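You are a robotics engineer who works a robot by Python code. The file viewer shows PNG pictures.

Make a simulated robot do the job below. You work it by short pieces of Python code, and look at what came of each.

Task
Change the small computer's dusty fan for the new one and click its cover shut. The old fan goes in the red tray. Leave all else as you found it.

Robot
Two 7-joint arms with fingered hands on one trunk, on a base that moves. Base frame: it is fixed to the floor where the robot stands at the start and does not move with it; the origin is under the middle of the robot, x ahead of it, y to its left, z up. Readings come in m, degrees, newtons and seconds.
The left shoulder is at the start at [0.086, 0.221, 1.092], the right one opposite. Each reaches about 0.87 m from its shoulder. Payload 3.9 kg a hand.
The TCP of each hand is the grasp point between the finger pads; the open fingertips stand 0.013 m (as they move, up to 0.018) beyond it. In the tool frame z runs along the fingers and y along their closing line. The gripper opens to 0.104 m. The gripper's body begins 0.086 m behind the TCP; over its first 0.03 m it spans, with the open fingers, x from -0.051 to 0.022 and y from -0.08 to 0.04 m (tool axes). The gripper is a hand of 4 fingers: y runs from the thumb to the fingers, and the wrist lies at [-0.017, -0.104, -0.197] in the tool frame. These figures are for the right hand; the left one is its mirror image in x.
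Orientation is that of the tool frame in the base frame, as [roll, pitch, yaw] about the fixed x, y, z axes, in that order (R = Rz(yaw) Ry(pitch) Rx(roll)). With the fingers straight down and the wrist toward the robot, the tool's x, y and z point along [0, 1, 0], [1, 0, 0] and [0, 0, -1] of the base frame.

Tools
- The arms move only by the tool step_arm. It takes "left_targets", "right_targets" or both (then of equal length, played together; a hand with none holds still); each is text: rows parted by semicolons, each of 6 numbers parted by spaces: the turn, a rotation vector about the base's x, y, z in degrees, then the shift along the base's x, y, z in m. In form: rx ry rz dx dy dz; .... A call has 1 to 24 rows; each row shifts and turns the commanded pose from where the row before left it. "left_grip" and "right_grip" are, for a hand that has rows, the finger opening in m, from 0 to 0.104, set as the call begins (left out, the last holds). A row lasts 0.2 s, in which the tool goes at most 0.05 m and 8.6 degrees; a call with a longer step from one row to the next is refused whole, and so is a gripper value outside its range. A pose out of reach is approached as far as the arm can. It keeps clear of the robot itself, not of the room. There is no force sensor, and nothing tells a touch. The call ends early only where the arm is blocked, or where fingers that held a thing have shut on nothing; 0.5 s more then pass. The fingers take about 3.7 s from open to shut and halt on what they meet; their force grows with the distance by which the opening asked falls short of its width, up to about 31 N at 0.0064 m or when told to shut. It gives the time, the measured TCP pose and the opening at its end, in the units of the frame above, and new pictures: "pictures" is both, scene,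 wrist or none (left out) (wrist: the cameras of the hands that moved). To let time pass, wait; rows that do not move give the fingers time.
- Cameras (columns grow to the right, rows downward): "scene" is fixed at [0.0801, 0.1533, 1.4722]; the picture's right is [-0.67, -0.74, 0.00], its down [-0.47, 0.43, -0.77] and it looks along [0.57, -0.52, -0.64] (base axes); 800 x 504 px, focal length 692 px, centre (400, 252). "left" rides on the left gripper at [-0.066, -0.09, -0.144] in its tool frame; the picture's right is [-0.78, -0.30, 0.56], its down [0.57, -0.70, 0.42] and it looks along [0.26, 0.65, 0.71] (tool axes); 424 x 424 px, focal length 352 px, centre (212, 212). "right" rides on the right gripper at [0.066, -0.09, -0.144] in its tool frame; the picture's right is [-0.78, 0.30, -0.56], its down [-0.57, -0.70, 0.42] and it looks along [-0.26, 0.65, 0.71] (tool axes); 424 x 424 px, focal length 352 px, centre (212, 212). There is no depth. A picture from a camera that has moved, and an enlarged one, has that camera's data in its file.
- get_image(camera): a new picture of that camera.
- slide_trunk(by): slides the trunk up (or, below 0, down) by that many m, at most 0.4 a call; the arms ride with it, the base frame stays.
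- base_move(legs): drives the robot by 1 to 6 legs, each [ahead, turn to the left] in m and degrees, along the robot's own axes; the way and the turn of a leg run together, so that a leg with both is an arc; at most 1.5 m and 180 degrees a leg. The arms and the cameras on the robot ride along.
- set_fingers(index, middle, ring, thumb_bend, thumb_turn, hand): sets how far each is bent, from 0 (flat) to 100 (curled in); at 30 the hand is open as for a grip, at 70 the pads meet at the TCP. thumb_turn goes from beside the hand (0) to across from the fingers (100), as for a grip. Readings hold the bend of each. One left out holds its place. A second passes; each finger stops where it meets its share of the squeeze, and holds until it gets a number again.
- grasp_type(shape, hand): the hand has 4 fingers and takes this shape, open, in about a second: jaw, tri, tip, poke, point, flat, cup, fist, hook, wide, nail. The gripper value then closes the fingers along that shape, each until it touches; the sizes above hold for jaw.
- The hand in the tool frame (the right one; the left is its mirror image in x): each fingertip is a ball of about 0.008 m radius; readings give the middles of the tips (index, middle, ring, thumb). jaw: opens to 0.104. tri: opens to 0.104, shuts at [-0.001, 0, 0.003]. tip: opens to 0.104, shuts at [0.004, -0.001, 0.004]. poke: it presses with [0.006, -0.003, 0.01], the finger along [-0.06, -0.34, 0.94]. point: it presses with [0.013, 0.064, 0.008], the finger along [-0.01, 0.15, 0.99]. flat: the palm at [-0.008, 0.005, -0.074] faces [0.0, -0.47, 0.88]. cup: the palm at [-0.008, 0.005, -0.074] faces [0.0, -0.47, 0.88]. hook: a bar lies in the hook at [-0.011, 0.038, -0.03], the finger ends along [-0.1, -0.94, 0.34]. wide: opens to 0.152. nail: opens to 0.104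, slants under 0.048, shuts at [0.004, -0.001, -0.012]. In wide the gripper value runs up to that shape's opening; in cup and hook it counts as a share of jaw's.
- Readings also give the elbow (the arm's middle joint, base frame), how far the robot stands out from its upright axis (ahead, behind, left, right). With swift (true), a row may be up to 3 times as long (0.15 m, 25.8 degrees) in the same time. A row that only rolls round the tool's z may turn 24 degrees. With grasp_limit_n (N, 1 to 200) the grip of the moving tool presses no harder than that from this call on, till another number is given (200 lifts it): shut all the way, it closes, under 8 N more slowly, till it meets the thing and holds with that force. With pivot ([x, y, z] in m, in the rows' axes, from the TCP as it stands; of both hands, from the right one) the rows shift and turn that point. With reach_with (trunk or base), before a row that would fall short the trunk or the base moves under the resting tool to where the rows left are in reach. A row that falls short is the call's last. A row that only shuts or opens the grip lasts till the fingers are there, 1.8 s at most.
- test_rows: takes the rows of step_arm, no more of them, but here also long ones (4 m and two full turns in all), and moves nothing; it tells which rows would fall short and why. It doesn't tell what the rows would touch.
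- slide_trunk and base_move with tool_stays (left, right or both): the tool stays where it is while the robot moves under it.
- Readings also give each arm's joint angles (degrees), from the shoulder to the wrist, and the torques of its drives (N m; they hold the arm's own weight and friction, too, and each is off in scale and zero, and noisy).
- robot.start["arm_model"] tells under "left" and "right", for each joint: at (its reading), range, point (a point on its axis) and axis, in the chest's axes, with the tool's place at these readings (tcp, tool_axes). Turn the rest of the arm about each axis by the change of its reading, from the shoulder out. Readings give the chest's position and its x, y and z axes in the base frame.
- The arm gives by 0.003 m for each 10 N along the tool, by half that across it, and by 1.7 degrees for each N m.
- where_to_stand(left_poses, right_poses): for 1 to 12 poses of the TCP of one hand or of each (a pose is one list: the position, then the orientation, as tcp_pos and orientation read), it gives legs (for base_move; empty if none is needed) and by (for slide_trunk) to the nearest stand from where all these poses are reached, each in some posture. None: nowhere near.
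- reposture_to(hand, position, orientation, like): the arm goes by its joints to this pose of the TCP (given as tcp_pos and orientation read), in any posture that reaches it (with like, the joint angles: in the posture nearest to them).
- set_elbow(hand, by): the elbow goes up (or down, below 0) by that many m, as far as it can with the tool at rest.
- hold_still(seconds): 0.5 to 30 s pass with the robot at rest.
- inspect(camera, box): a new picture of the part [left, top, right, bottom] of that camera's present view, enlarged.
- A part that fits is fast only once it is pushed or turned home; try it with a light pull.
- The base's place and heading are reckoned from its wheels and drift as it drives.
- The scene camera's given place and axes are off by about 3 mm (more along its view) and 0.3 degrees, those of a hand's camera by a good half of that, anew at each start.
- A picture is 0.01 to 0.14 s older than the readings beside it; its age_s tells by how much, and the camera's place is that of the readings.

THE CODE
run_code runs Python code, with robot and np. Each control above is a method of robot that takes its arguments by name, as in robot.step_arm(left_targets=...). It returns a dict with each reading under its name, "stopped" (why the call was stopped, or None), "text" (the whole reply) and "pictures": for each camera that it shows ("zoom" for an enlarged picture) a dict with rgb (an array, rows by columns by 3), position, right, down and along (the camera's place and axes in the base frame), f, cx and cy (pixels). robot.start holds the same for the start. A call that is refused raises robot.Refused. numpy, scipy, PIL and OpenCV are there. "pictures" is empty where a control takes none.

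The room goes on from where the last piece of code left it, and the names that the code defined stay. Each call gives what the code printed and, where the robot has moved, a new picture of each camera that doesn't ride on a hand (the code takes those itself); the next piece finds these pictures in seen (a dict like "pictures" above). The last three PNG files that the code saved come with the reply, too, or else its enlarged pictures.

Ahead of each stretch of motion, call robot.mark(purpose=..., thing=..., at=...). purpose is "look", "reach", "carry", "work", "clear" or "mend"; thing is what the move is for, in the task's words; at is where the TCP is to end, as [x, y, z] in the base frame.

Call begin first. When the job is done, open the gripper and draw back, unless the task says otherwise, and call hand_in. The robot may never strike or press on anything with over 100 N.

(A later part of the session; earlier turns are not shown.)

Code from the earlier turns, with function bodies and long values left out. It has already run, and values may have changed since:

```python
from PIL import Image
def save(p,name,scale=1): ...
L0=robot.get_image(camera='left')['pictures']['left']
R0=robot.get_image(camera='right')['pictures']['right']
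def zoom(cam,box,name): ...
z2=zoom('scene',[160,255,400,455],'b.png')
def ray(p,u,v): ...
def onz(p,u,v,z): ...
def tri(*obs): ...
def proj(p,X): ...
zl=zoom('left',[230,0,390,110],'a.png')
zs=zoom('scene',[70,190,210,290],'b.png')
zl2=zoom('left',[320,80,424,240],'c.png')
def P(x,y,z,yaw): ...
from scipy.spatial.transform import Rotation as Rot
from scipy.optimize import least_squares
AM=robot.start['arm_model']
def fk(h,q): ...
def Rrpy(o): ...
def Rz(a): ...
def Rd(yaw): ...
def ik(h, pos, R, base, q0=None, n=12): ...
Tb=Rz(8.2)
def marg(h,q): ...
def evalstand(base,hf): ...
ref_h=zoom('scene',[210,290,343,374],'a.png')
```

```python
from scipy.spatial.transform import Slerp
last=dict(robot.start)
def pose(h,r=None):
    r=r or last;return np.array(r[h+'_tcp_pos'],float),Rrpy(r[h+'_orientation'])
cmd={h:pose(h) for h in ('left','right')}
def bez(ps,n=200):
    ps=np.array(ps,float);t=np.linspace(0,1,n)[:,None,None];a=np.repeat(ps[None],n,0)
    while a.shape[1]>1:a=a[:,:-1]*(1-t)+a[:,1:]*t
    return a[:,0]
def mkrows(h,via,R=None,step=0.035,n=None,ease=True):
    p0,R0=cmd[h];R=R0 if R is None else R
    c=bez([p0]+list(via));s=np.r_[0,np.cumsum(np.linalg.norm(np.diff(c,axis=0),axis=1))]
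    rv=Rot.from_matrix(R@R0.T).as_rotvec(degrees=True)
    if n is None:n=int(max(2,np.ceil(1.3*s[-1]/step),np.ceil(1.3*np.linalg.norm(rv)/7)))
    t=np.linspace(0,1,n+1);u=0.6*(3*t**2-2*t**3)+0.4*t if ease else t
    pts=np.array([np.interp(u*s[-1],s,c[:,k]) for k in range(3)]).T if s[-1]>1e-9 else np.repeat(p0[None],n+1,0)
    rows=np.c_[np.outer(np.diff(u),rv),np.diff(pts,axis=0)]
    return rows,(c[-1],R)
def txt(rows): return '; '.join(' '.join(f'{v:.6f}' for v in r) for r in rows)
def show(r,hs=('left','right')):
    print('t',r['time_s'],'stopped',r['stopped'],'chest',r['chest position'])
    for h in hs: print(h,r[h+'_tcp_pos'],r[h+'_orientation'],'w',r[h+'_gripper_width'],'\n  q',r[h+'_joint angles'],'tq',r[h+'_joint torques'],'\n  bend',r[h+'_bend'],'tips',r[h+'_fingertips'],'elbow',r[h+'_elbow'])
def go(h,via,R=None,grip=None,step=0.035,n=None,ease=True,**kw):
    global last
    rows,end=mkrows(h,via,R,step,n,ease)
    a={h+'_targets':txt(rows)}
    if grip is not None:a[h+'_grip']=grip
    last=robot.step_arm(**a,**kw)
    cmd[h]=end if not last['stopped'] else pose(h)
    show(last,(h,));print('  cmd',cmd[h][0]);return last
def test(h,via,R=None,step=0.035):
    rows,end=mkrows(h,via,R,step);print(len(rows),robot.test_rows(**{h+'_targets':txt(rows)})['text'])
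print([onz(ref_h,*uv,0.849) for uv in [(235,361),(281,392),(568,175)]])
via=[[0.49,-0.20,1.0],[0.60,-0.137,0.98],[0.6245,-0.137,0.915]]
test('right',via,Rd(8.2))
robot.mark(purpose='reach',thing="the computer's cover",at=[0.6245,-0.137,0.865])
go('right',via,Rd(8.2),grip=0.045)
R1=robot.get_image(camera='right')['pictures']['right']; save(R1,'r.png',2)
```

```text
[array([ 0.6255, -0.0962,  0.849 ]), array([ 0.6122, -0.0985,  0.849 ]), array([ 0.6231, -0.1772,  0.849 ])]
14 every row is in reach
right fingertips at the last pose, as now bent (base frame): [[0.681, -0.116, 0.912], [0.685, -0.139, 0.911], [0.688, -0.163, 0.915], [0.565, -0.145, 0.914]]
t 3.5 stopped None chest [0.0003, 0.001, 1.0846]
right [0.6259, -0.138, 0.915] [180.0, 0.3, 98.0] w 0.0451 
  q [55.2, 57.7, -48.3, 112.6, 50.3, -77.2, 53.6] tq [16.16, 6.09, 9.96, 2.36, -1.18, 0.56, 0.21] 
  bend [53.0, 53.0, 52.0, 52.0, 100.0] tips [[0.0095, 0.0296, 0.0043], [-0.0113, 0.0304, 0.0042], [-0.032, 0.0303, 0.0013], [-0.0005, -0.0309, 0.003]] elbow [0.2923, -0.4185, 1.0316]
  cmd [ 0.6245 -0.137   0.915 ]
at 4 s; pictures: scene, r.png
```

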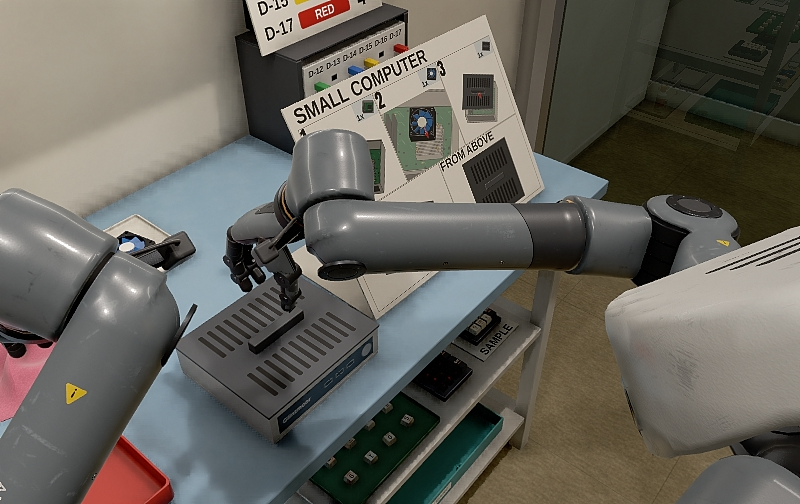

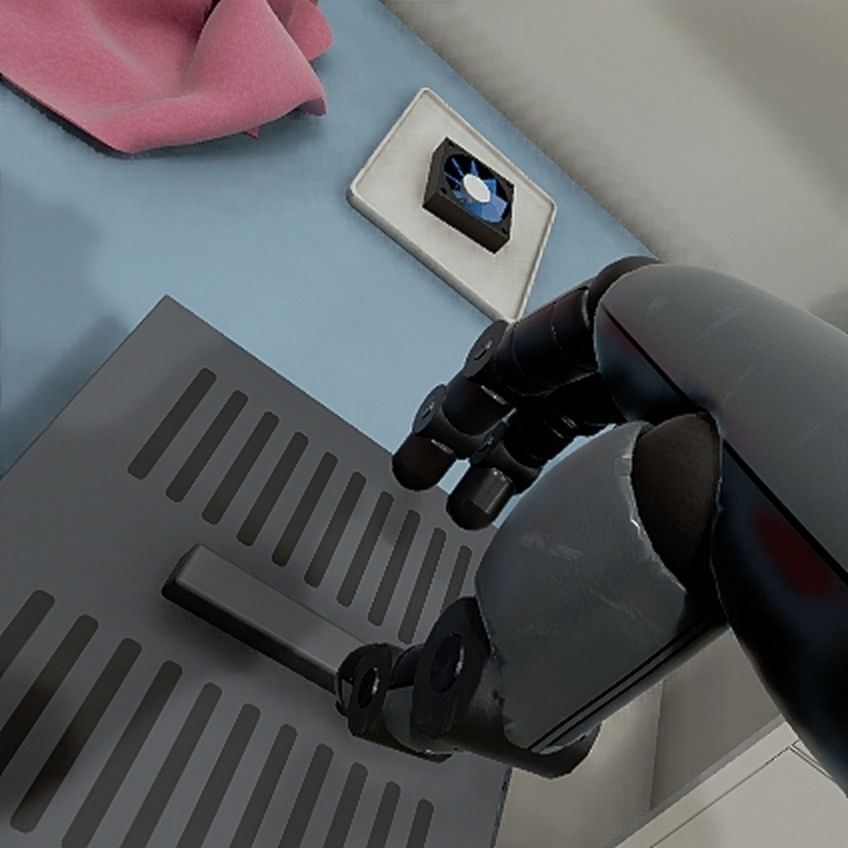

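```python
za=zoom('right',[40,130,200,330],'a.png')
zb=zoom('right',[165,35,295,165],'b.png')
print('corner a',tri((R1,83.7,147.3),(zl2,252.5,208.5)),tri((R1,83.7,147.3),(zl2,252.5,208.5),(z2,135,236)))
print('slot end',tri((R1,104.5,184),(zl2,349,177),(z2,197,208)))
print('slot end2',tri((R1,121,195.3),(zl2,380,150),(z2,219,193)))
print('hub',tri((R1,238,94.5),(zl,179,108),(zs,333,287)))
for z in (0.847,0.849,0.851):
    print(z,'R',onz(R1,83.7,147.3,z),onz(R1,80.5,295.5,z),onz(R1,104.5,184,z),onz(R1,9,416,z),'S',onz(ref_h,281,392,z),onz(z2,197,208,z),onz(z2,392,354,z))
```

```text
corner a (array([ 0.6926, -0.0308,  0.8444]), [0.0001, 0.0001]) (array([ 0.6911, -0.0312,  0.8463]), [0.0002, 0.0008, 0.0008])
slot end (array([ 0.6744, -0.0596,  0.8554]), [0.002, 0.0019, 0.0027])
slot end2 (array([ 0.6768, -0.0727,  0.8547]), [0.0019, 0.0021, 0.0026])
hub (array([ 0.961 , -0.0878,  0.809 ]), [0.0014, 0.0019, 0.0033])
0.847 R [ 0.6908 -0.0314  0.847 ] [ 0.6074 -0.098   0.847 ] [ 0.6787 -0.0601  0.847 ] [ 0.543 -0.109  0.847] S [ 0.6139 -0.0993  0.847 ] [ 0.6863 -0.0632  0.847 ] [ 0.547  -0.0825  0.847 ]
0.849 R [ 0.6892 -0.0319  0.849 ] [ 0.6066 -0.0979  0.849 ] [ 0.6773 -0.0604  0.849 ] [ 0.5429 -0.1088  0.849 ] S [ 0.6122 -0.0985  0.849 ] [ 0.6844 -0.0625  0.849 ] [ 0.5455 -0.0817  0.849 ]
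0.851 R [ 0.6877 -0.0324  0.851 ] [ 0.6059 -0.0978  0.851 ] [ 0.6759 -0.0606  0.851 ] [ 0.5427 -0.1085  0.851 ] S [ 0.6105 -0.0977  0.851 ] [ 0.6824 -0.0618  0.851 ] [ 0.544 -0.081  0.851]
at 4 s; pictures: a.png, b.png
```

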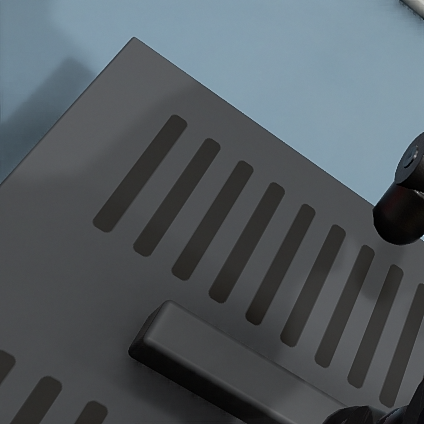

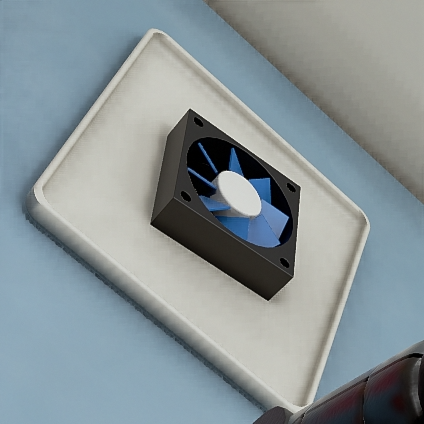

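```python
import cv2
def rect(p,c,z,yaw=8.2,half=0.11,res=0.00025):
    n=int(2*half/res);g=(np.arange(n)-n/2+0.5)*res
    A,B=np.meshgrid(-g,-g,indexing='ij')  # rows: -x', cols: -y'
    Rr=Rz(yaw);X=np.stack([c[0]+Rr[0,0]*A+Rr[0,1]*B,c[1]+Rr[1,0]*A+Rr[1,1]*B,np.full_like(A,z)],-1)
    q=X-p['position'];d=q@p['along']
    u=p['cx']+p['f']*(q@p['right'])/d-0.5;v=p['cy']+p['f']*(q@p['down'])/d-0.5
    return cv2.remap(p['rgb'],u.astype('f4'),v.astype('f4'),cv2.INTER_LINEAR)
def slots(p,z,c=(0.62,-0.137),res=0.00025,half=0.11,yaw=8.2):
    im=rect(p,c,z,yaw,half,res);g=cv2.GaussianBlur(im[...,2].astype('f4'),(0,0),1.5)
    bg=cv2.morphologyEx(g,cv2.MORPH_CLOSE,np.ones((1,45),'u1'))
    m=(g<0.78*bg).astype('u1');n,l,st,ce=cv2.connectedComponentsWithStats(m)
    out=[]
    for i in range(1,n):
        if 15<st[i,2]<36 and 150<st[i,3]<240: out.append([-(ce[i,1]+.5)*res+half,-(ce[i,0]+.5)*res+half,st[i,3]*res])
    return np.array(sorted(out,key=lambda a:(a[0]>0,a[1]))),im
sR,i1=slots(R1,0.853);sS,i2=slots(z2,0.853)
print(sR);print(sS)
Image.fromarray(np.hstack([i1,i2])).save('a.png')
```

```text
[[-0.0445  0.014   0.0403]
 [-0.0468  0.027   0.0455]
 [-0.0467  0.0399  0.0478]
 [ 0.0411 -0.0369  0.0478]
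 [ 0.0405 -0.0241  0.048 ]
 [ 0.0404 -0.0113  0.048 ]
 [ 0.041   0.0017  0.048 ]
 [ 0.0406  0.0146  0.0483]
 [ 0.0405  0.0276  0.048 ]
 [ 0.0404  0.0404  0.048 ]
 [ 0.0404  0.0533  0.0483]
 [ 0.0403  0.0662  0.048 ]]
[[-0.0438 -0.0635  0.0488]
 [-0.0438 -0.0505  0.0488]
 [-0.0439 -0.0375  0.0488]
 [-0.0439 -0.0245  0.0488]
 [-0.044  -0.0115  0.0485]
 [-0.044   0.0015  0.0488]
 [-0.044   0.0146  0.0485]
 [-0.0439  0.0276  0.0485]
 [-0.0439  0.0405  0.0485]
 [-0.044   0.0536  0.0485]
 [-0.044   0.0666  0.0485]
 [ 0.0461 -0.0634  0.0488]
 [ 0.046  -0.0504  0.0488]
 [ 0.0459 -0.0373  0.0488]
 [ 0.0462 -0.0244  0.0488]
 [ 0.0459 -0.0114  0.0488]
 [ 0.0457  0.0017  0.0488]
 [ 0.0459  0.0147  0.0488]
 [ 0.0461  0.0278  0.0488]
 [ 0.0459  0.0407  0.0488]
 [ 0.0457  0.0538  0.0488]
 [ 0.046   0.0668  0.0488]]
at 4 s; pictures: a.png
```

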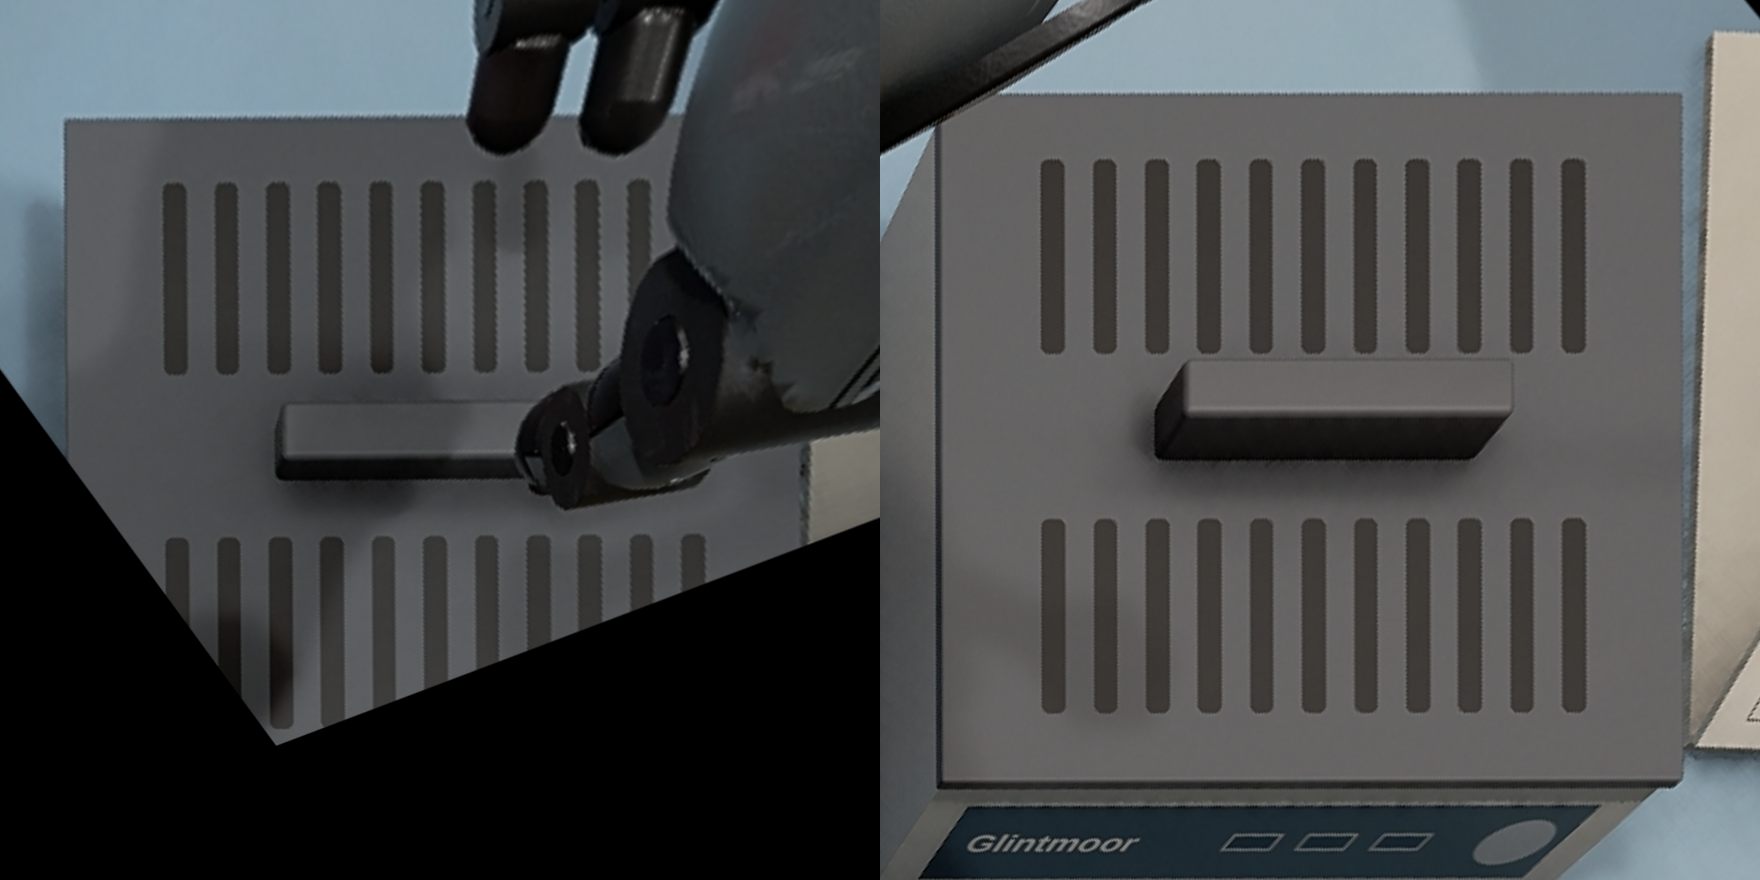

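```python
def tips(h,r=None):
    r=r or last;p,R=pose(h,r);return np.array(r[h+'_fingertips'])@R.T+p
def overlay(p,Xs,name,rad=0.008,sc=2):
    im=cv2.resize(p['rgb'],None,fx=sc,fy=sc,interpolation=cv2.INTER_CUBIC)
    im=(255*(im/255.)**0.7).astype('u1')
    for X in Xs:
        v=X-p['position'];v/=np.linalg.norm(v);a=np.cross(v,[0,0,1]);a/=np.linalg.norm(a);b=np.cross(v,a)
        pts=np.array([proj(p,X+rad*(a*np.cos(t)+b*np.sin(t))) for t in np.linspace(0,6.283,40)])*sc
        cv2.polylines(im,[np.round(pts*16).astype('i4')],True,(255,0,0),1,cv2.LINE_AA,4)
    Image.fromarray(im).save(name)
p=robot.inspect(camera='scene',box=[205,245,338,329])['pictures']['zoom'];overlay(p,tips('right'),'a.png',sc=1.5)
p=robot.inspect(camera='right',box=[140,190,330,380])['pictures']['zoom'];overlay(p,tips('right'),'b.png')
```

```text
at 4 s; pictures: a.png, b.png
```

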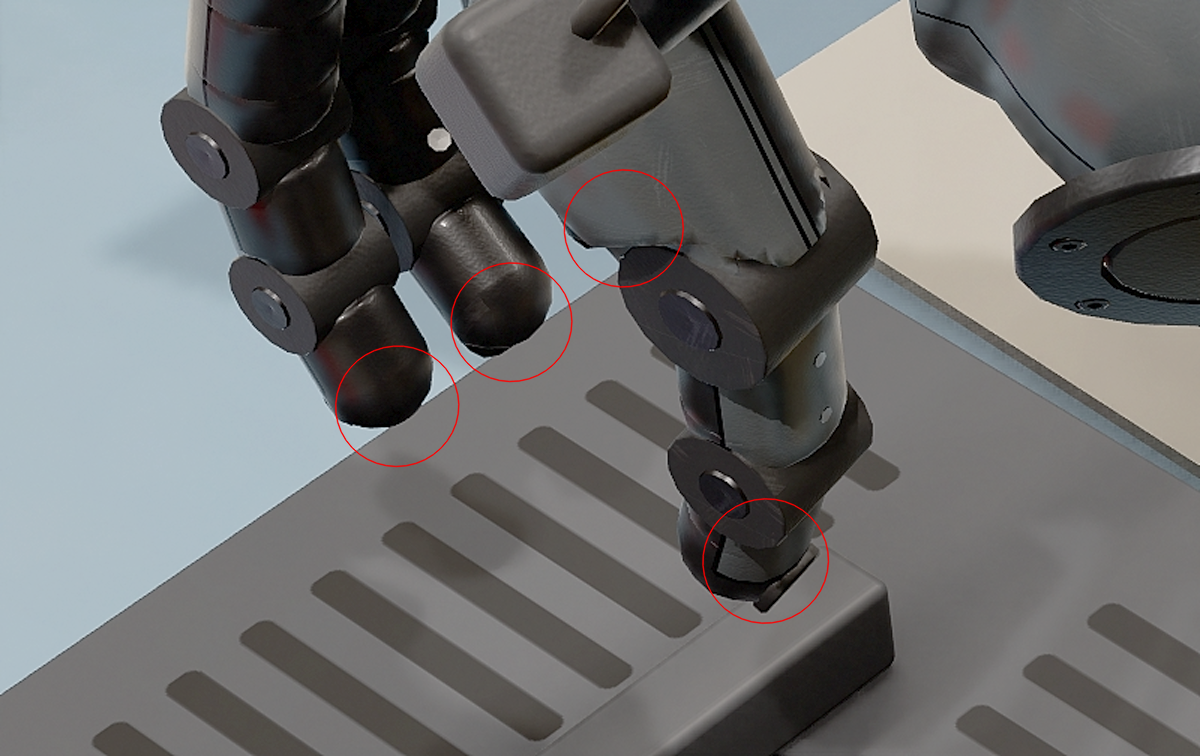

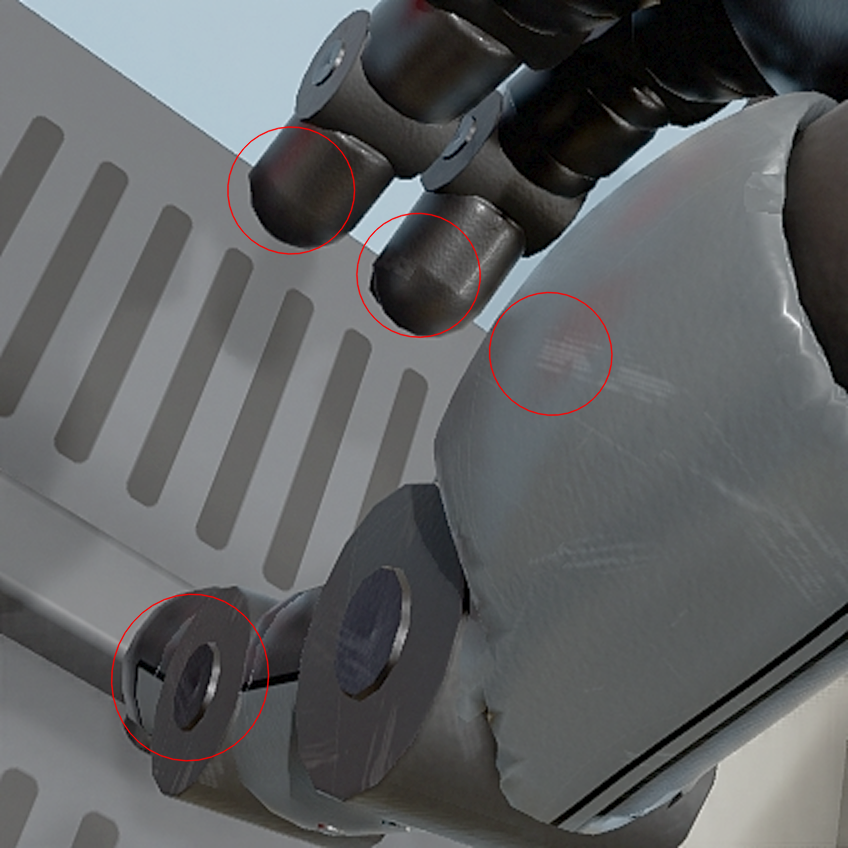

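```python
robot.mark(purpose='reach',thing="the computer's cover",at=[0.6185,-0.135,0.863])
last=robot.grasp_type(shape='tri',hand='right'); show(last,('right',))
cmd['right']=(np.array([0.6259,-0.138,0.915]),Rd(8.1))
go('right',[[0.6185,-0.135,0.90],[0.6185,-0.135,0.863]],Rd(8.4),grip=0.03,n=7)
R2=robot.get_image(camera='right')['pictures']['right']; save(R2,'r.png',2)
p=robot.inspect(camera='scene',box=[205,275,338,359])['pictures']['zoom'];overlay(p,tips('right'),'a.png',sc=1.5)
for z in (0.847,0.849,0.851):
    a,_=slots(R1,z);b,_=slots(R2,z);print(z,a[a[:,0]>0][-3:].ravel(),b[b[:,0]>0][-3:].ravel())
```

```text
t 4.4 stopped None chest [0.0004, 0.001, 1.0845]
right [0.6259, -0.1381, 0.9151] [180.0, 0.3, 98.0] w 0.1013 
  q [55.2, 57.7, -48.3, 112.6, 50.3, -77.2, 53.7] tq [16.82, 5.87, 9.71, 2.1, -1.18, 0.49, 0.22] 
  bend [32.0, 31.0, 92.0, 30.0, 98.0] tips [[0.0119, 0.0593, 0.0027], [-0.0112, 0.0592, 0.0033], [-0.0303, -0.0082, -0.048], [-0.0003, -0.0595, 0.0015]] elbow [0.2923, -0.4185, 1.0316]
t 6.3 stopped None chest [-0.0001, -0.0002, 1.0839]
right [0.6158, -0.1343, 0.8666] [179.9, 0.2, 98.0] w 0.0309 
  q [51.0, 57.3, -52.2, 113.5, 44.6, -72.9, 56.5] tq [14.12, 4.63, 7.69, 1.45, -0.71, 0.17, 0.12] 
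  bend [59.0, 59.0, 95.0, 58.0, 100.0] tips [[0.0089, 0.0227, 0.0041], [-0.0116, 0.023, 0.0031], [-0.0306, -0.0068, -0.0543], [0.0002, -0.0244, 0.0033]] elbow [0.2809, -0.4222, 1.0121]
  cmd [ 0.6185 -0.135   0.863 ]
0.847 [0.0441 0.0396 0.0495 0.044  0.0529 0.0495 0.0439 0.0662 0.0495] [0.0447 0.0394 0.05   0.0444 0.0528 0.05   0.0449 0.0663 0.0498]
0.849 [0.0429 0.0399 0.0493 0.0428 0.053  0.049  0.0427 0.0662 0.049 ] [0.0431 0.0398 0.0495 0.0427 0.0531 0.0493 0.0432 0.0663 0.0493]
0.851 [0.0417 0.0401 0.0485 0.0415 0.0532 0.0485 0.0414 0.0662 0.0485] [0.0412 0.0402 0.049  0.0411 0.0533 0.0488 0.0413 0.0664 0.0485]
at 6 s; pictures: scene, r.png, a.png
```

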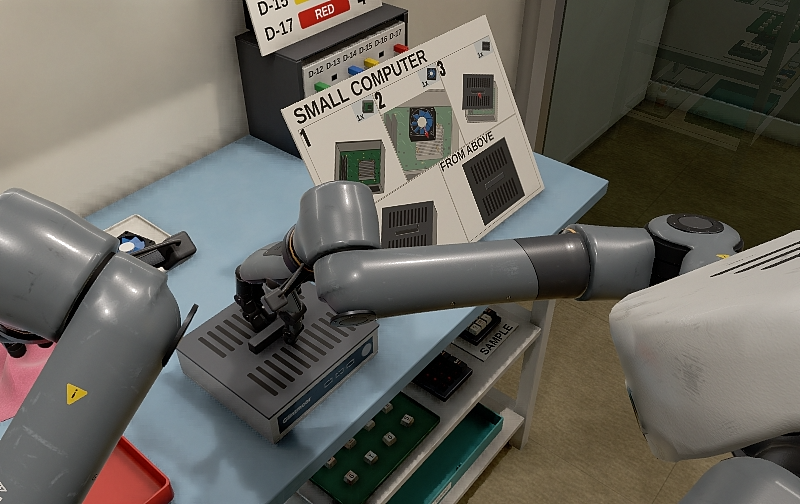

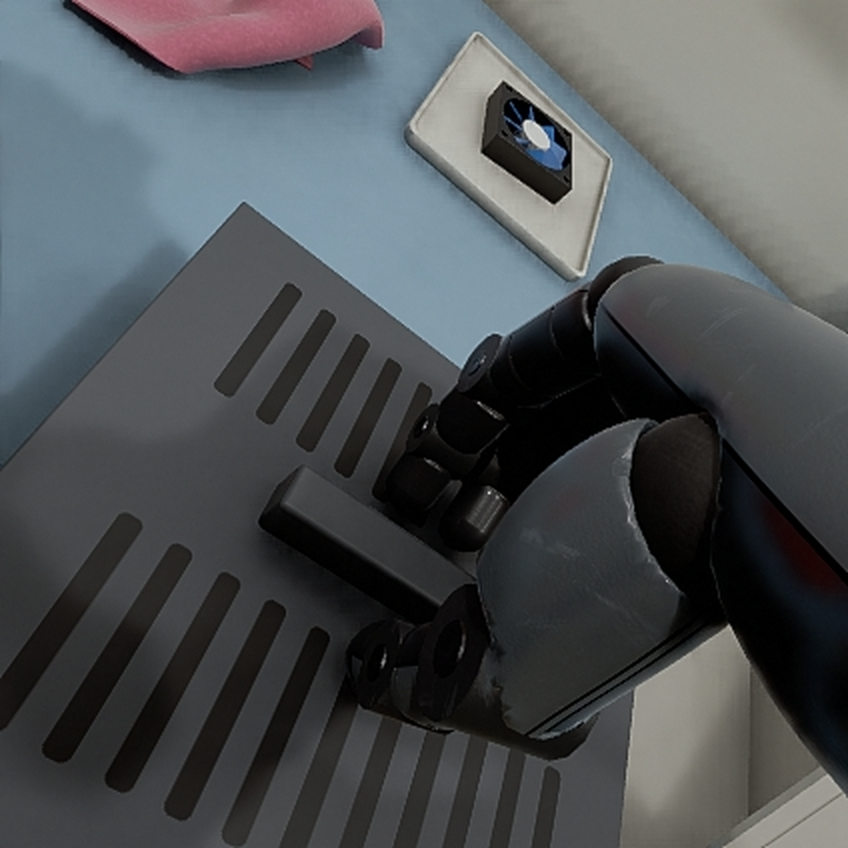

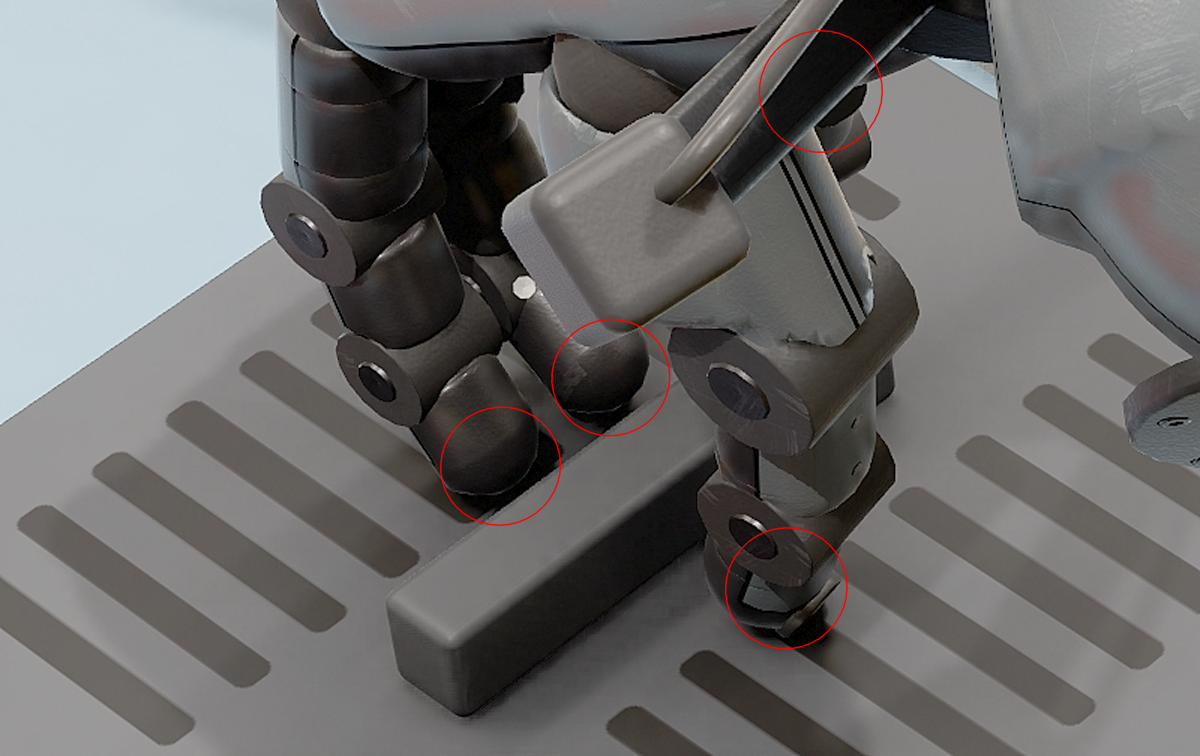

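```python
robot.mark(purpose='reach',thing="the computer's cover",at=[0.6162,-0.1345,0.8675])
go('right',[[0.6162,-0.1345,0.8675]],grip=0.0,n=2)
R3=robot.get_image(camera='right')['pictures']['right']; save(R3,'r.png',2)
p=zoom('scene',[160,255,400,455],'a.png')
r=robot.get_image(camera='right');print(r['text'][:300])
```

```text
t 7.2 stopped None chest [-0.0001, 0.0005, 1.0839]
right [0.6146, -0.1329, 0.8681] [180.0, 0.2, 98.0] w 0.014 
  q [51.0, 57.4, -52.1, 114.0, 44.6, -73.3, 56.8] tq [14.17, 5.78, 8.69, 3.04, -0.8, 0.19, 0.2] 
  bend [65.0, 65.0, 95.0, 64.0, 100.0] tips [[0.0083, 0.0146, 0.0039], [-0.0113, 0.0145, 0.0041], [-0.0306, -0.0068, -0.0543], [0.0, -0.0163, 0.0035]] elbow [0.2803, -0.4215, 1.0128]
  cmd [ 0.6162 -0.1345  0.8675]
taken
at 7 s; pictures: scene, r.png, a.png
```

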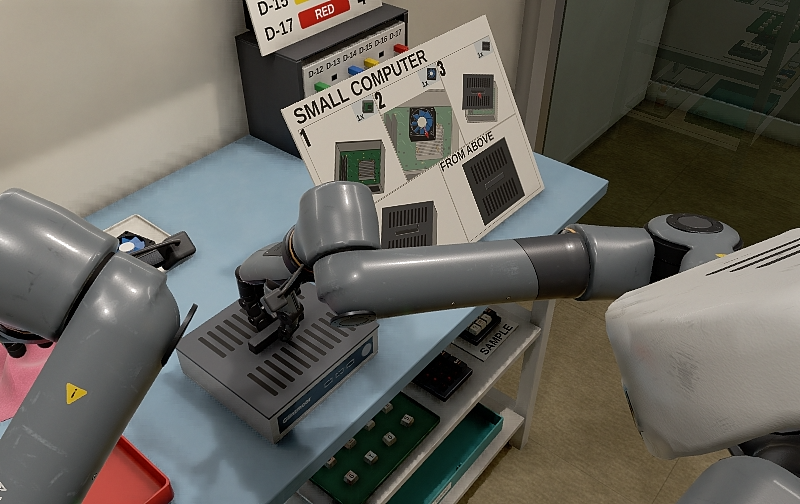

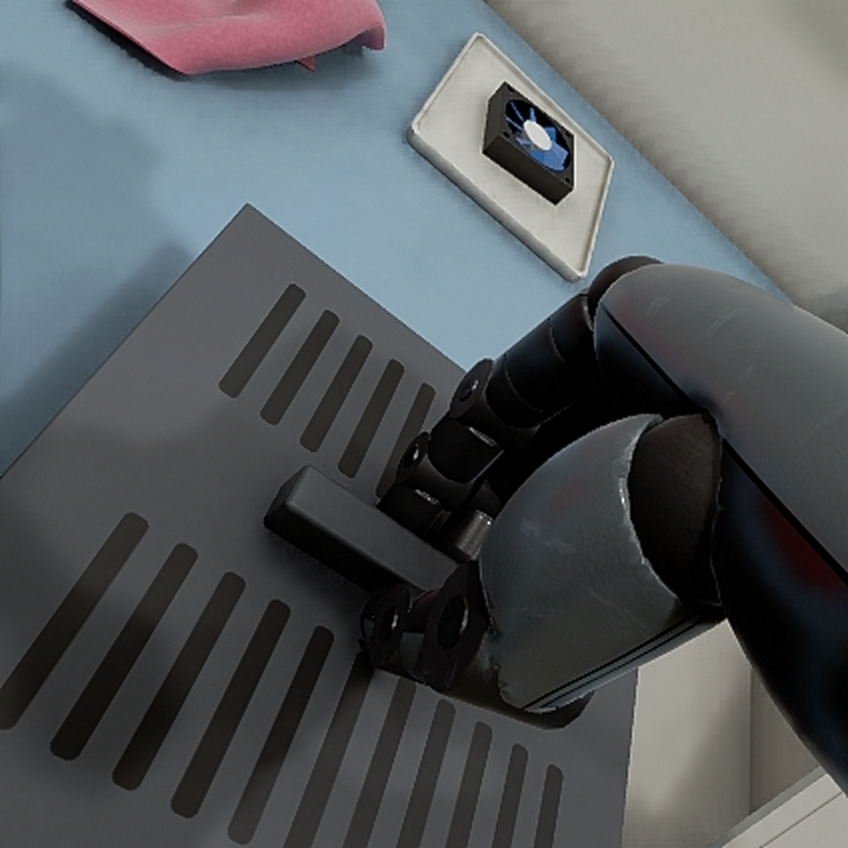

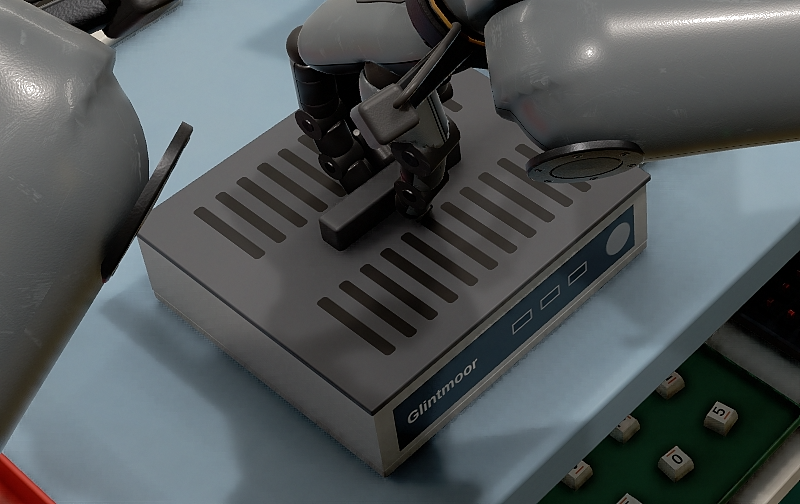

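```python
cover_read=dict(last);cover_cmd=cmd['right']
R3z=robot.inspect(camera='right',box=[0,80,340,420])['pictures']['zoom']
R3top=robot.inspect(camera='right',box=[150,0,320,170])['pictures']['zoom']
robot.mark(purpose='work',thing="the computer's cover",at=[0.6162,-0.1345,0.8875])
go('right',[[0.6162,-0.1345,0.8875]],n=6)
R4=robot.get_image(camera='right')['pictures']['right']; save(R4,'r.png',2)
p=zoom('scene',[160,255,400,455],'a.png')
```

```text
t 9.0 stopped None chest [0.0003, 0.0005, 1.0839]
right [0.6155, -0.1334, 0.8878] [179.9, 0.0, 98.3] w 0.0097 
  q [52.3, 58.0, -50.4, 114.7, 47.1, -74.8, 55.9] tq [17.56, 5.2, 10.78, 2.28, -1.34, 0.49, 0.17] 
  bend [68.0, 68.0, 100.0, 65.0, 100.0] tips [[0.0081, 0.0112, 0.0047], [-0.0108, 0.0117, 0.0027], [-0.029, -0.0054, -0.0638], [0.0, -0.0121, 0.0021]] elbow [0.2846, -0.4224, 1.0221]
  cmd [ 0.6162 -0.1345  0.8875]
at 9 s; pictures: scene, r.png, a.png
```

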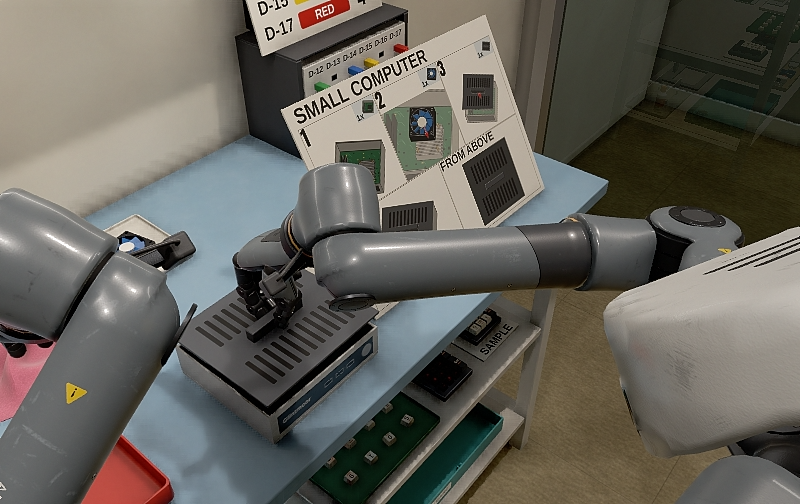

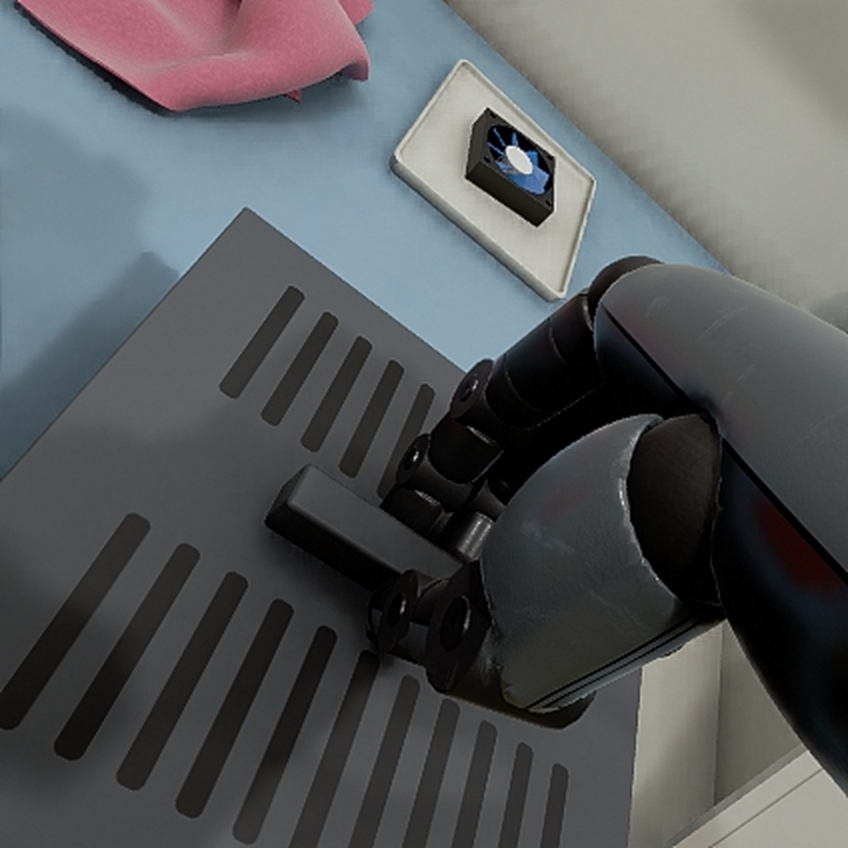

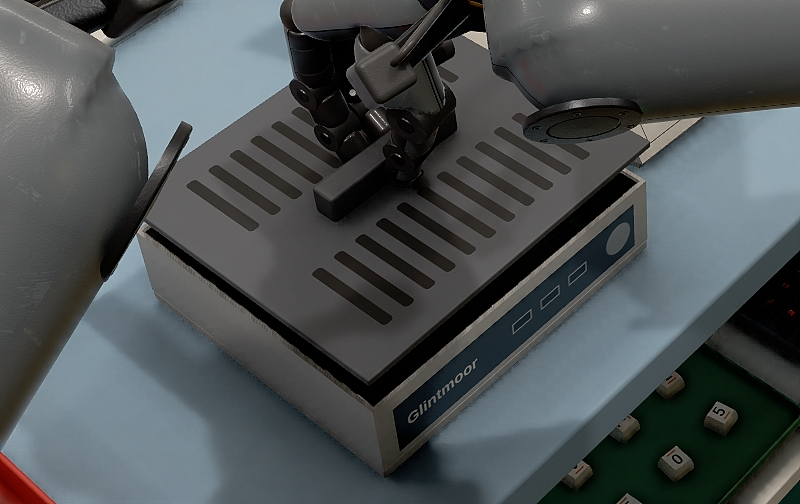

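```python
def sheet_clear(pts):
    # min distance of points to the sheet (table frame)
    q=np.array(pts)@Tb
    a=np.array([0.548,0.80]);b=np.array([0.695,1.072]);d=b-a
    t=np.clip((q[:,[0,2]]-a)@d/(d@d),0,1);e=q[:,[0,2]]-(a+t[:,None]*d)
    dy=np.maximum(0,q[:,1]+0.353)
    return np.sqrt((e**2).sum(1)+dy**2).min()
def cover_pts(p,yaw=8.2):
    g=[[a,b,-0.022] for a in np.linspace(-.087,.087,12) for b in np.linspace(-.094,.094,12)]
    return np.array(g)@Rz(yaw).T+p
via=[[0.59,-0.135,0.96],[0.47,-0.12,0.97],[0.48,-0.25,0.96],[0.51,-0.41,0.96]]
c=bez([cmd['right'][0]]+via,40);cl=min(sheet_clear(cover_pts(p)) for p in c);print(cl)
rows,_=mkrows('right',via,None,0.03);t=robot.test_rows(right_targets=txt(rows))['text'];print(len(rows),t)
if cl>0.025 and 'every row' in t:
    robot.mark(purpose='carry',thing="the computer's cover",at=via[-1])
    go('right',via,step=0.03)
    R5=robot.get_image(camera='right')['pictures']['right']; save(R5,'r.png',2)
    open_all=zoom('scene',[160,255,400,455],'a.png')
    open_fan=zoom('scene',[225,295,358,379],'b.png')
```

```text
0.03742471688376935
17 every row is in reach
right fingertips at the last pose, as now bent (base frame): [[0.519, -0.399, 0.956], [0.522, -0.418, 0.957], [0.508, -0.439, 1.024], [0.497, -0.41, 0.958]]
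t 12.9 stopped None chest [0.0008, 0.0002, 1.0841]
right [0.5097, -0.4091, 0.962] [-179.6, 0.1, 98.4] w 0.0096 
  q [26.7, 125.4, -32.1, 123.8, 107.0, -35.6, 17.5] tq [8.82, 11.21, 9.01, -4.17, -0.97, 0.86, 0.26] 
  bend [68.0, 68.0, 100.0, 65.0, 100.0] tips [[0.0081, 0.0112, 0.0047], [-0.0108, 0.0117, 0.0027], [-0.029, -0.0054, -0.0638], [0.0008, -0.0119, 0.0018]] elbow [0.0682, -0.4665, 1.242]
  cmd [ 0.51 -0.41  0.96]
at 13 s; pictures: scene, r.png, a.png, b.png
```

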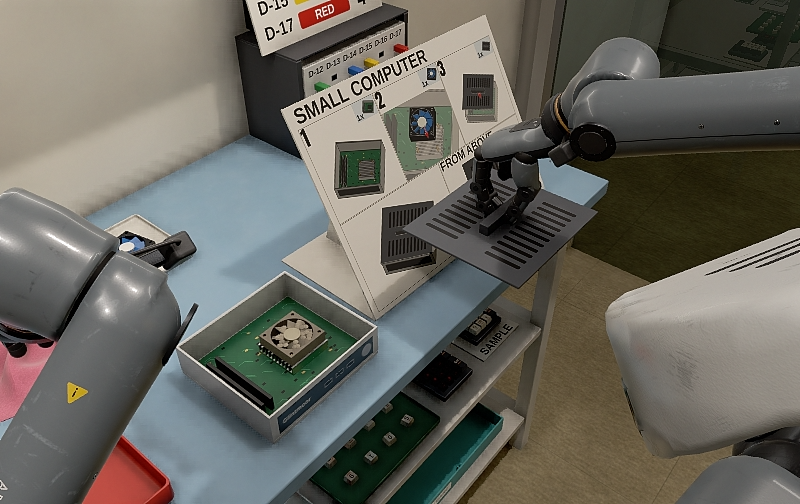

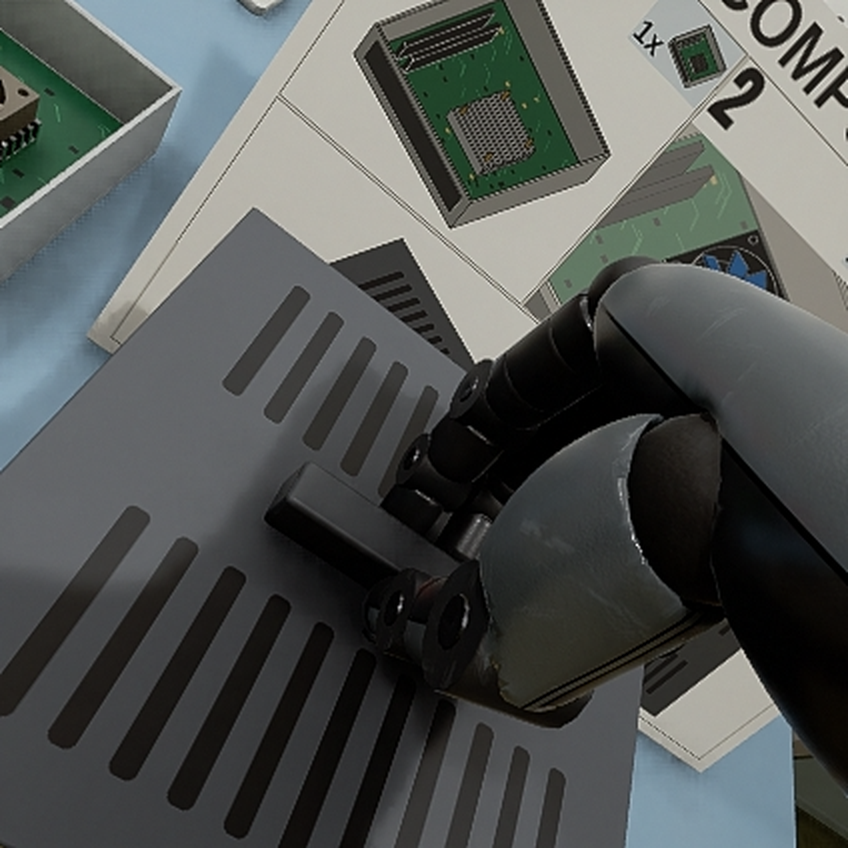

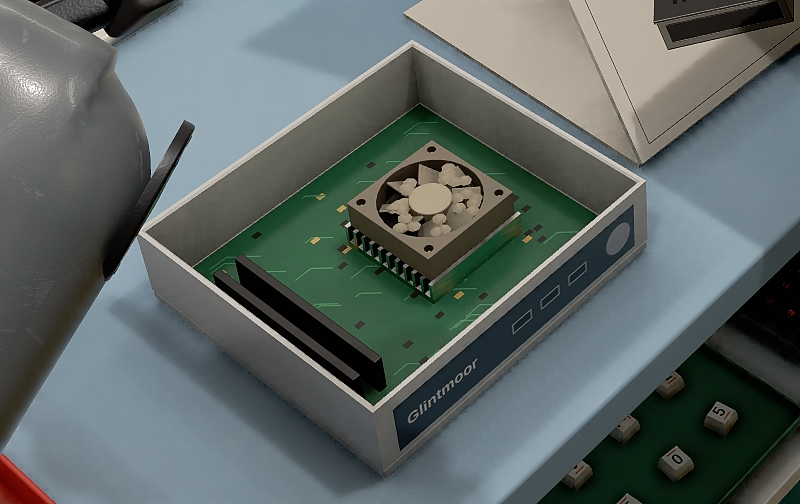

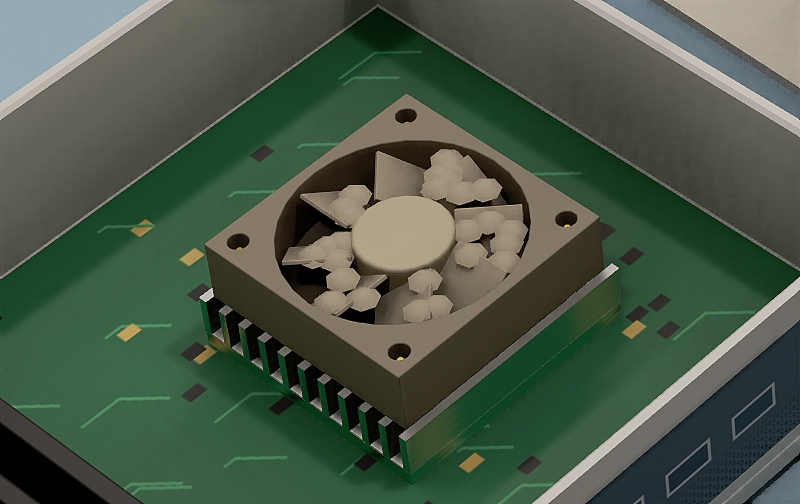

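```python
zr=zoom('right',[0,0,110,110],'a.png')
for z in (0.835,0.84,0.845):
    C=np.array([onz(open_fan,*uv,z) for uv in [(205,243),(406,94),(599,216),(399,376)]]);H=np.array([onz(open_fan,*uv,z) for uv in [(238,241.5),(406,116),(566.5,219),(399.5,352)]])
    print(z,C.mean(0),np.linalg.norm(C-np.roll(C,1,0),axis=1),H.mean(0),np.linalg.norm(H-np.roll(H,1,0),axis=1),'\n',H@Tb)
rim=np.array([onz(open_all,*uv,0.851) for uv in [(138,235),(413,40),(646,181),(375,412)]]);print(rim@Tb,rim.mean(0))
print('fan corner stereo',tri((open_fan,406,94),(R5,20,47.5)),'rim',tri((open_all,413,40),(R5,91,44)))
# in-hand pose of the cover by aligning the slot pattern
def slot_template(res=0.00025,half=0.11):
    n=int(2*half/res);g=-(np.arange(n)-n/2+0.5)*res;A,B=np.meshgrid(g,g,indexing='ij')
    return A,B
def slot_ends(p,T):
    pass
def K(p): return np.array([[p['f'],0,p['cx']],[0,p['f'],p['cy']],[0,0,1]])
def camR(p):
    M=np.array([p['right'],p['down'],p['along']]).T;u,_,v=np.linalg.svd(M);return u@v
def gray(p,s=0.7): return cv2.GaussianBlur(p['rgb'].astype('f4').mean(2),(0,0),s)
from scipy.ndimage import map_coordinates
def projN(p,X):
    q=np.asarray(X)-p['position'];z=q@p['along']
    return np.stack([p['cx']+p['f']*(q@p['right'])/z,p['cy']+p['f']*(q@p['down'])/z],-1)
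def edgefit(ps,pts,nrm,R,t,rng=(8,4,2.5,2.5),sign=None,dof=range(6),thr=2.0):
    # pts,nrm: model edge points and outward in-plane normals; sign +1: brighter outside
    if isinstance(ps,dict): ps=[ps]
    dof=list(dof);tan=np.cross(nrm,[0,0,1.])
    for w in rng:
        obs=[]
        for p in ps:
            g=np.log(gray(p)+8)*60
            uv=projN(p,pts@R.T+t);tv=projN(p,(pts+1e-4*tan)@R.T+t)-uv;nv=projN(p,(pts+1e-4*nrm)@R.T+t)-uv
            n2=np.c_[-tv[:,1],tv[:,0]];n2/=np.linalg.norm(n2,axis=1)[:,None];n2*=np.sign((n2*nv).sum(1))[:,None]
            s=np.arange(-w-1,w+1.01,0.125);S=uv[:,None]+n2[:,None]*s[None,:,None]
            v=map_coordinates(g,[S[...,1]-.5,S[...,0]-.5],order=3,mode='nearest');d=v[:,8:]-v[:,:-8];sm=s[4:-4]
            d=np.abs(d) if sign is None else d*np.reshape(sign,(-1,1))
            k=d.argmax(1);ok=(d.max(1)>thr)&(k>0)&(k<len(sm)-1)&(uv>3).all(1)&(uv[:,0]<g.shape[1]-3)&(uv[:,1]<g.shape[0]-3)
            obs.append((p,ok,uv+n2*sm[k][:,None],n2))
        def f(x):
            y=np.zeros(6);y[dof]=x;Rn=Rot.from_rotvec(y[:3]).as_matrix()@R
            return np.concatenate([((projN(p,pts[ok]@Rn.T+t+y[3:])-m[ok])*n2[ok]).sum(1) for p,ok,m,n2 in obs])
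        s=least_squares(f,np.zeros(len(dof)),loss='cauchy',f_scale=max(0.4,w/6),x_scale=0.01);y=np.zeros(6);y[dof]=s.x
        R=Rot.from_rotvec(y[:3]).as_matrix()@R;t=t+y[3:]
    return R,t,(round(float(np.median(np.abs(s.fun))),2),len(s.fun))
sp=[];sn=[]
for sx in (1,-1):
    for k in range(-5,6):
        if (sx==1 and k<2) or (sx==-1 and k<-4): continue
        y=k*0.013
        for x in np.linspace(0.025 if k>0 else 0.05,0.065,8):
            for s in (1,-1): sp.append([sx*x,y+s*0.003,0]);sn.append([0,s,0])
        for dy in (-.0007,0,.0007):
            sp.append([sx*0.0692,y+dy,0]);sn.append([sx,0,0])
            if k>0: sp.append([sx*0.0208,y+dy,0]);sn.append([-sx,0,0])
sp=np.array(sp);sn=np.array(sn,float)
def tool_from_cam(p,h):
    p0=R0 if h=='right' else L0;t0,Rt0=pose(h,robot.start)
    Rc=Rt0.T@camR(p0);tc=Rt0.T@(p0['position']-t0)
    Rt=camR(p)@Rc.T;return Rt,p['position']-Rt@tc
def cover_inhand(p,init=None):
    Rt,tt=tool_from_cam(p,'right')
    Ri,ti=init if init is not None else (Rd(0).T,np.array([-0.003,0.003,0.018]))
    R,t,q=edgefit(p,sp,sn,Rt@Ri,Rt@ti+tt,rng=(7,5,3,2,2),sign=1)
    Ri=Rt.T@R;ti=Rt.T@(t-tt)
    print('cover in hand: rot(xyz, hand level frame)',Rot.from_matrix(Rd(0)@Ri).as_rotvec(degrees=True).round(2),'t',Rd(0)@ti,q,'world',t,Rot.from_matrix(R).as_rotvec(degrees=True).round(2))
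    return Ri,ti
c3=cover_inhand(R3);cover_inhand(R3z);c4=cover_inhand(R4,c3);c5=cover_inhand(R5,c4)
```

```text
0.835 [ 0.6256 -0.1579  0.835 ] [0.0587 0.0581 0.0585 0.0583] [ 0.6254 -0.1578  0.835 ] [0.049  0.0486 0.0488 0.0487] 
 [[ 0.6209 -0.221   0.835 ]
 [ 0.621  -0.2697  0.835 ]
 [ 0.5721 -0.2698  0.835 ]
 [ 0.572  -0.2211  0.835 ]]
0.84 [ 0.6213 -0.1554  0.84  ] [0.0582 0.0576 0.0581 0.0578] [ 0.6211 -0.1554  0.84  ] [0.0486 0.0482 0.0484 0.0483] 
 [[ 0.6169 -0.2182  0.84  ]
 [ 0.6169 -0.2665  0.84  ]
 [ 0.5684 -0.2665  0.84  ]
 [ 0.5683 -0.2182  0.84  ]]
0.845 [ 0.617 -0.153  0.845] [0.0578 0.0572 0.0576 0.0574] [ 0.6169 -0.1529  0.845 ] [0.0482 0.0479 0.0481 0.0479] 
 [[ 0.6128 -0.2154  0.845 ]
 [ 0.6128 -0.2632  0.845 ]
 [ 0.5648 -0.2633  0.845 ]
 [ 0.5646 -0.2154  0.845 ]]
[[ 0.6741 -0.1294  0.851 ]
 [ 0.6771 -0.3116  0.851 ]
 [ 0.5097 -0.3115  0.851 ]
 [ 0.5091 -0.1314  0.851 ]] [ 0.618  -0.1342  0.851 ]
fan corner stereo (array([ 0.6552, -0.181 ,  0.8364]), [0.0017, 0.0017]) rim (array([ 0.7143, -0.2122,  0.8488]), [0.0018, 0.0018])
cover in hand: rot(xyz, hand level frame) [-0.    0.29  0.23] t [ 0.0023 -0.0039 -0.0164] (0.14, 222) world [ 0.6181 -0.1359  0.8526] [-0.26  0.18  8.45]
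cover in hand: rot(xyz, hand level frame) [-0.04  0.3   0.22] t [ 0.0023 -0.0038 -0.0164] (0.25, 216) world [ 0.6181 -0.1359  0.8527] [-0.29  0.18  8.44]
cover in hand: rot(xyz, hand level frame) [-0.63  1.14  0.36] t [ 0.0025 -0.0042 -0.0157] (0.13, 222) world [ 0.6179 -0.1359  0.8713] [-0.63  1.06  8.9 ]
cover in hand: rot(xyz, hand level frame) [-0.87  0.88 -1.11] t [ 0.0025 -0.0038 -0.0158] (0.25, 226) world [ 0.5116 -0.4123  0.946 ] [-1.14  1.14  7.38]
at 13 s; pictures: a.png
```

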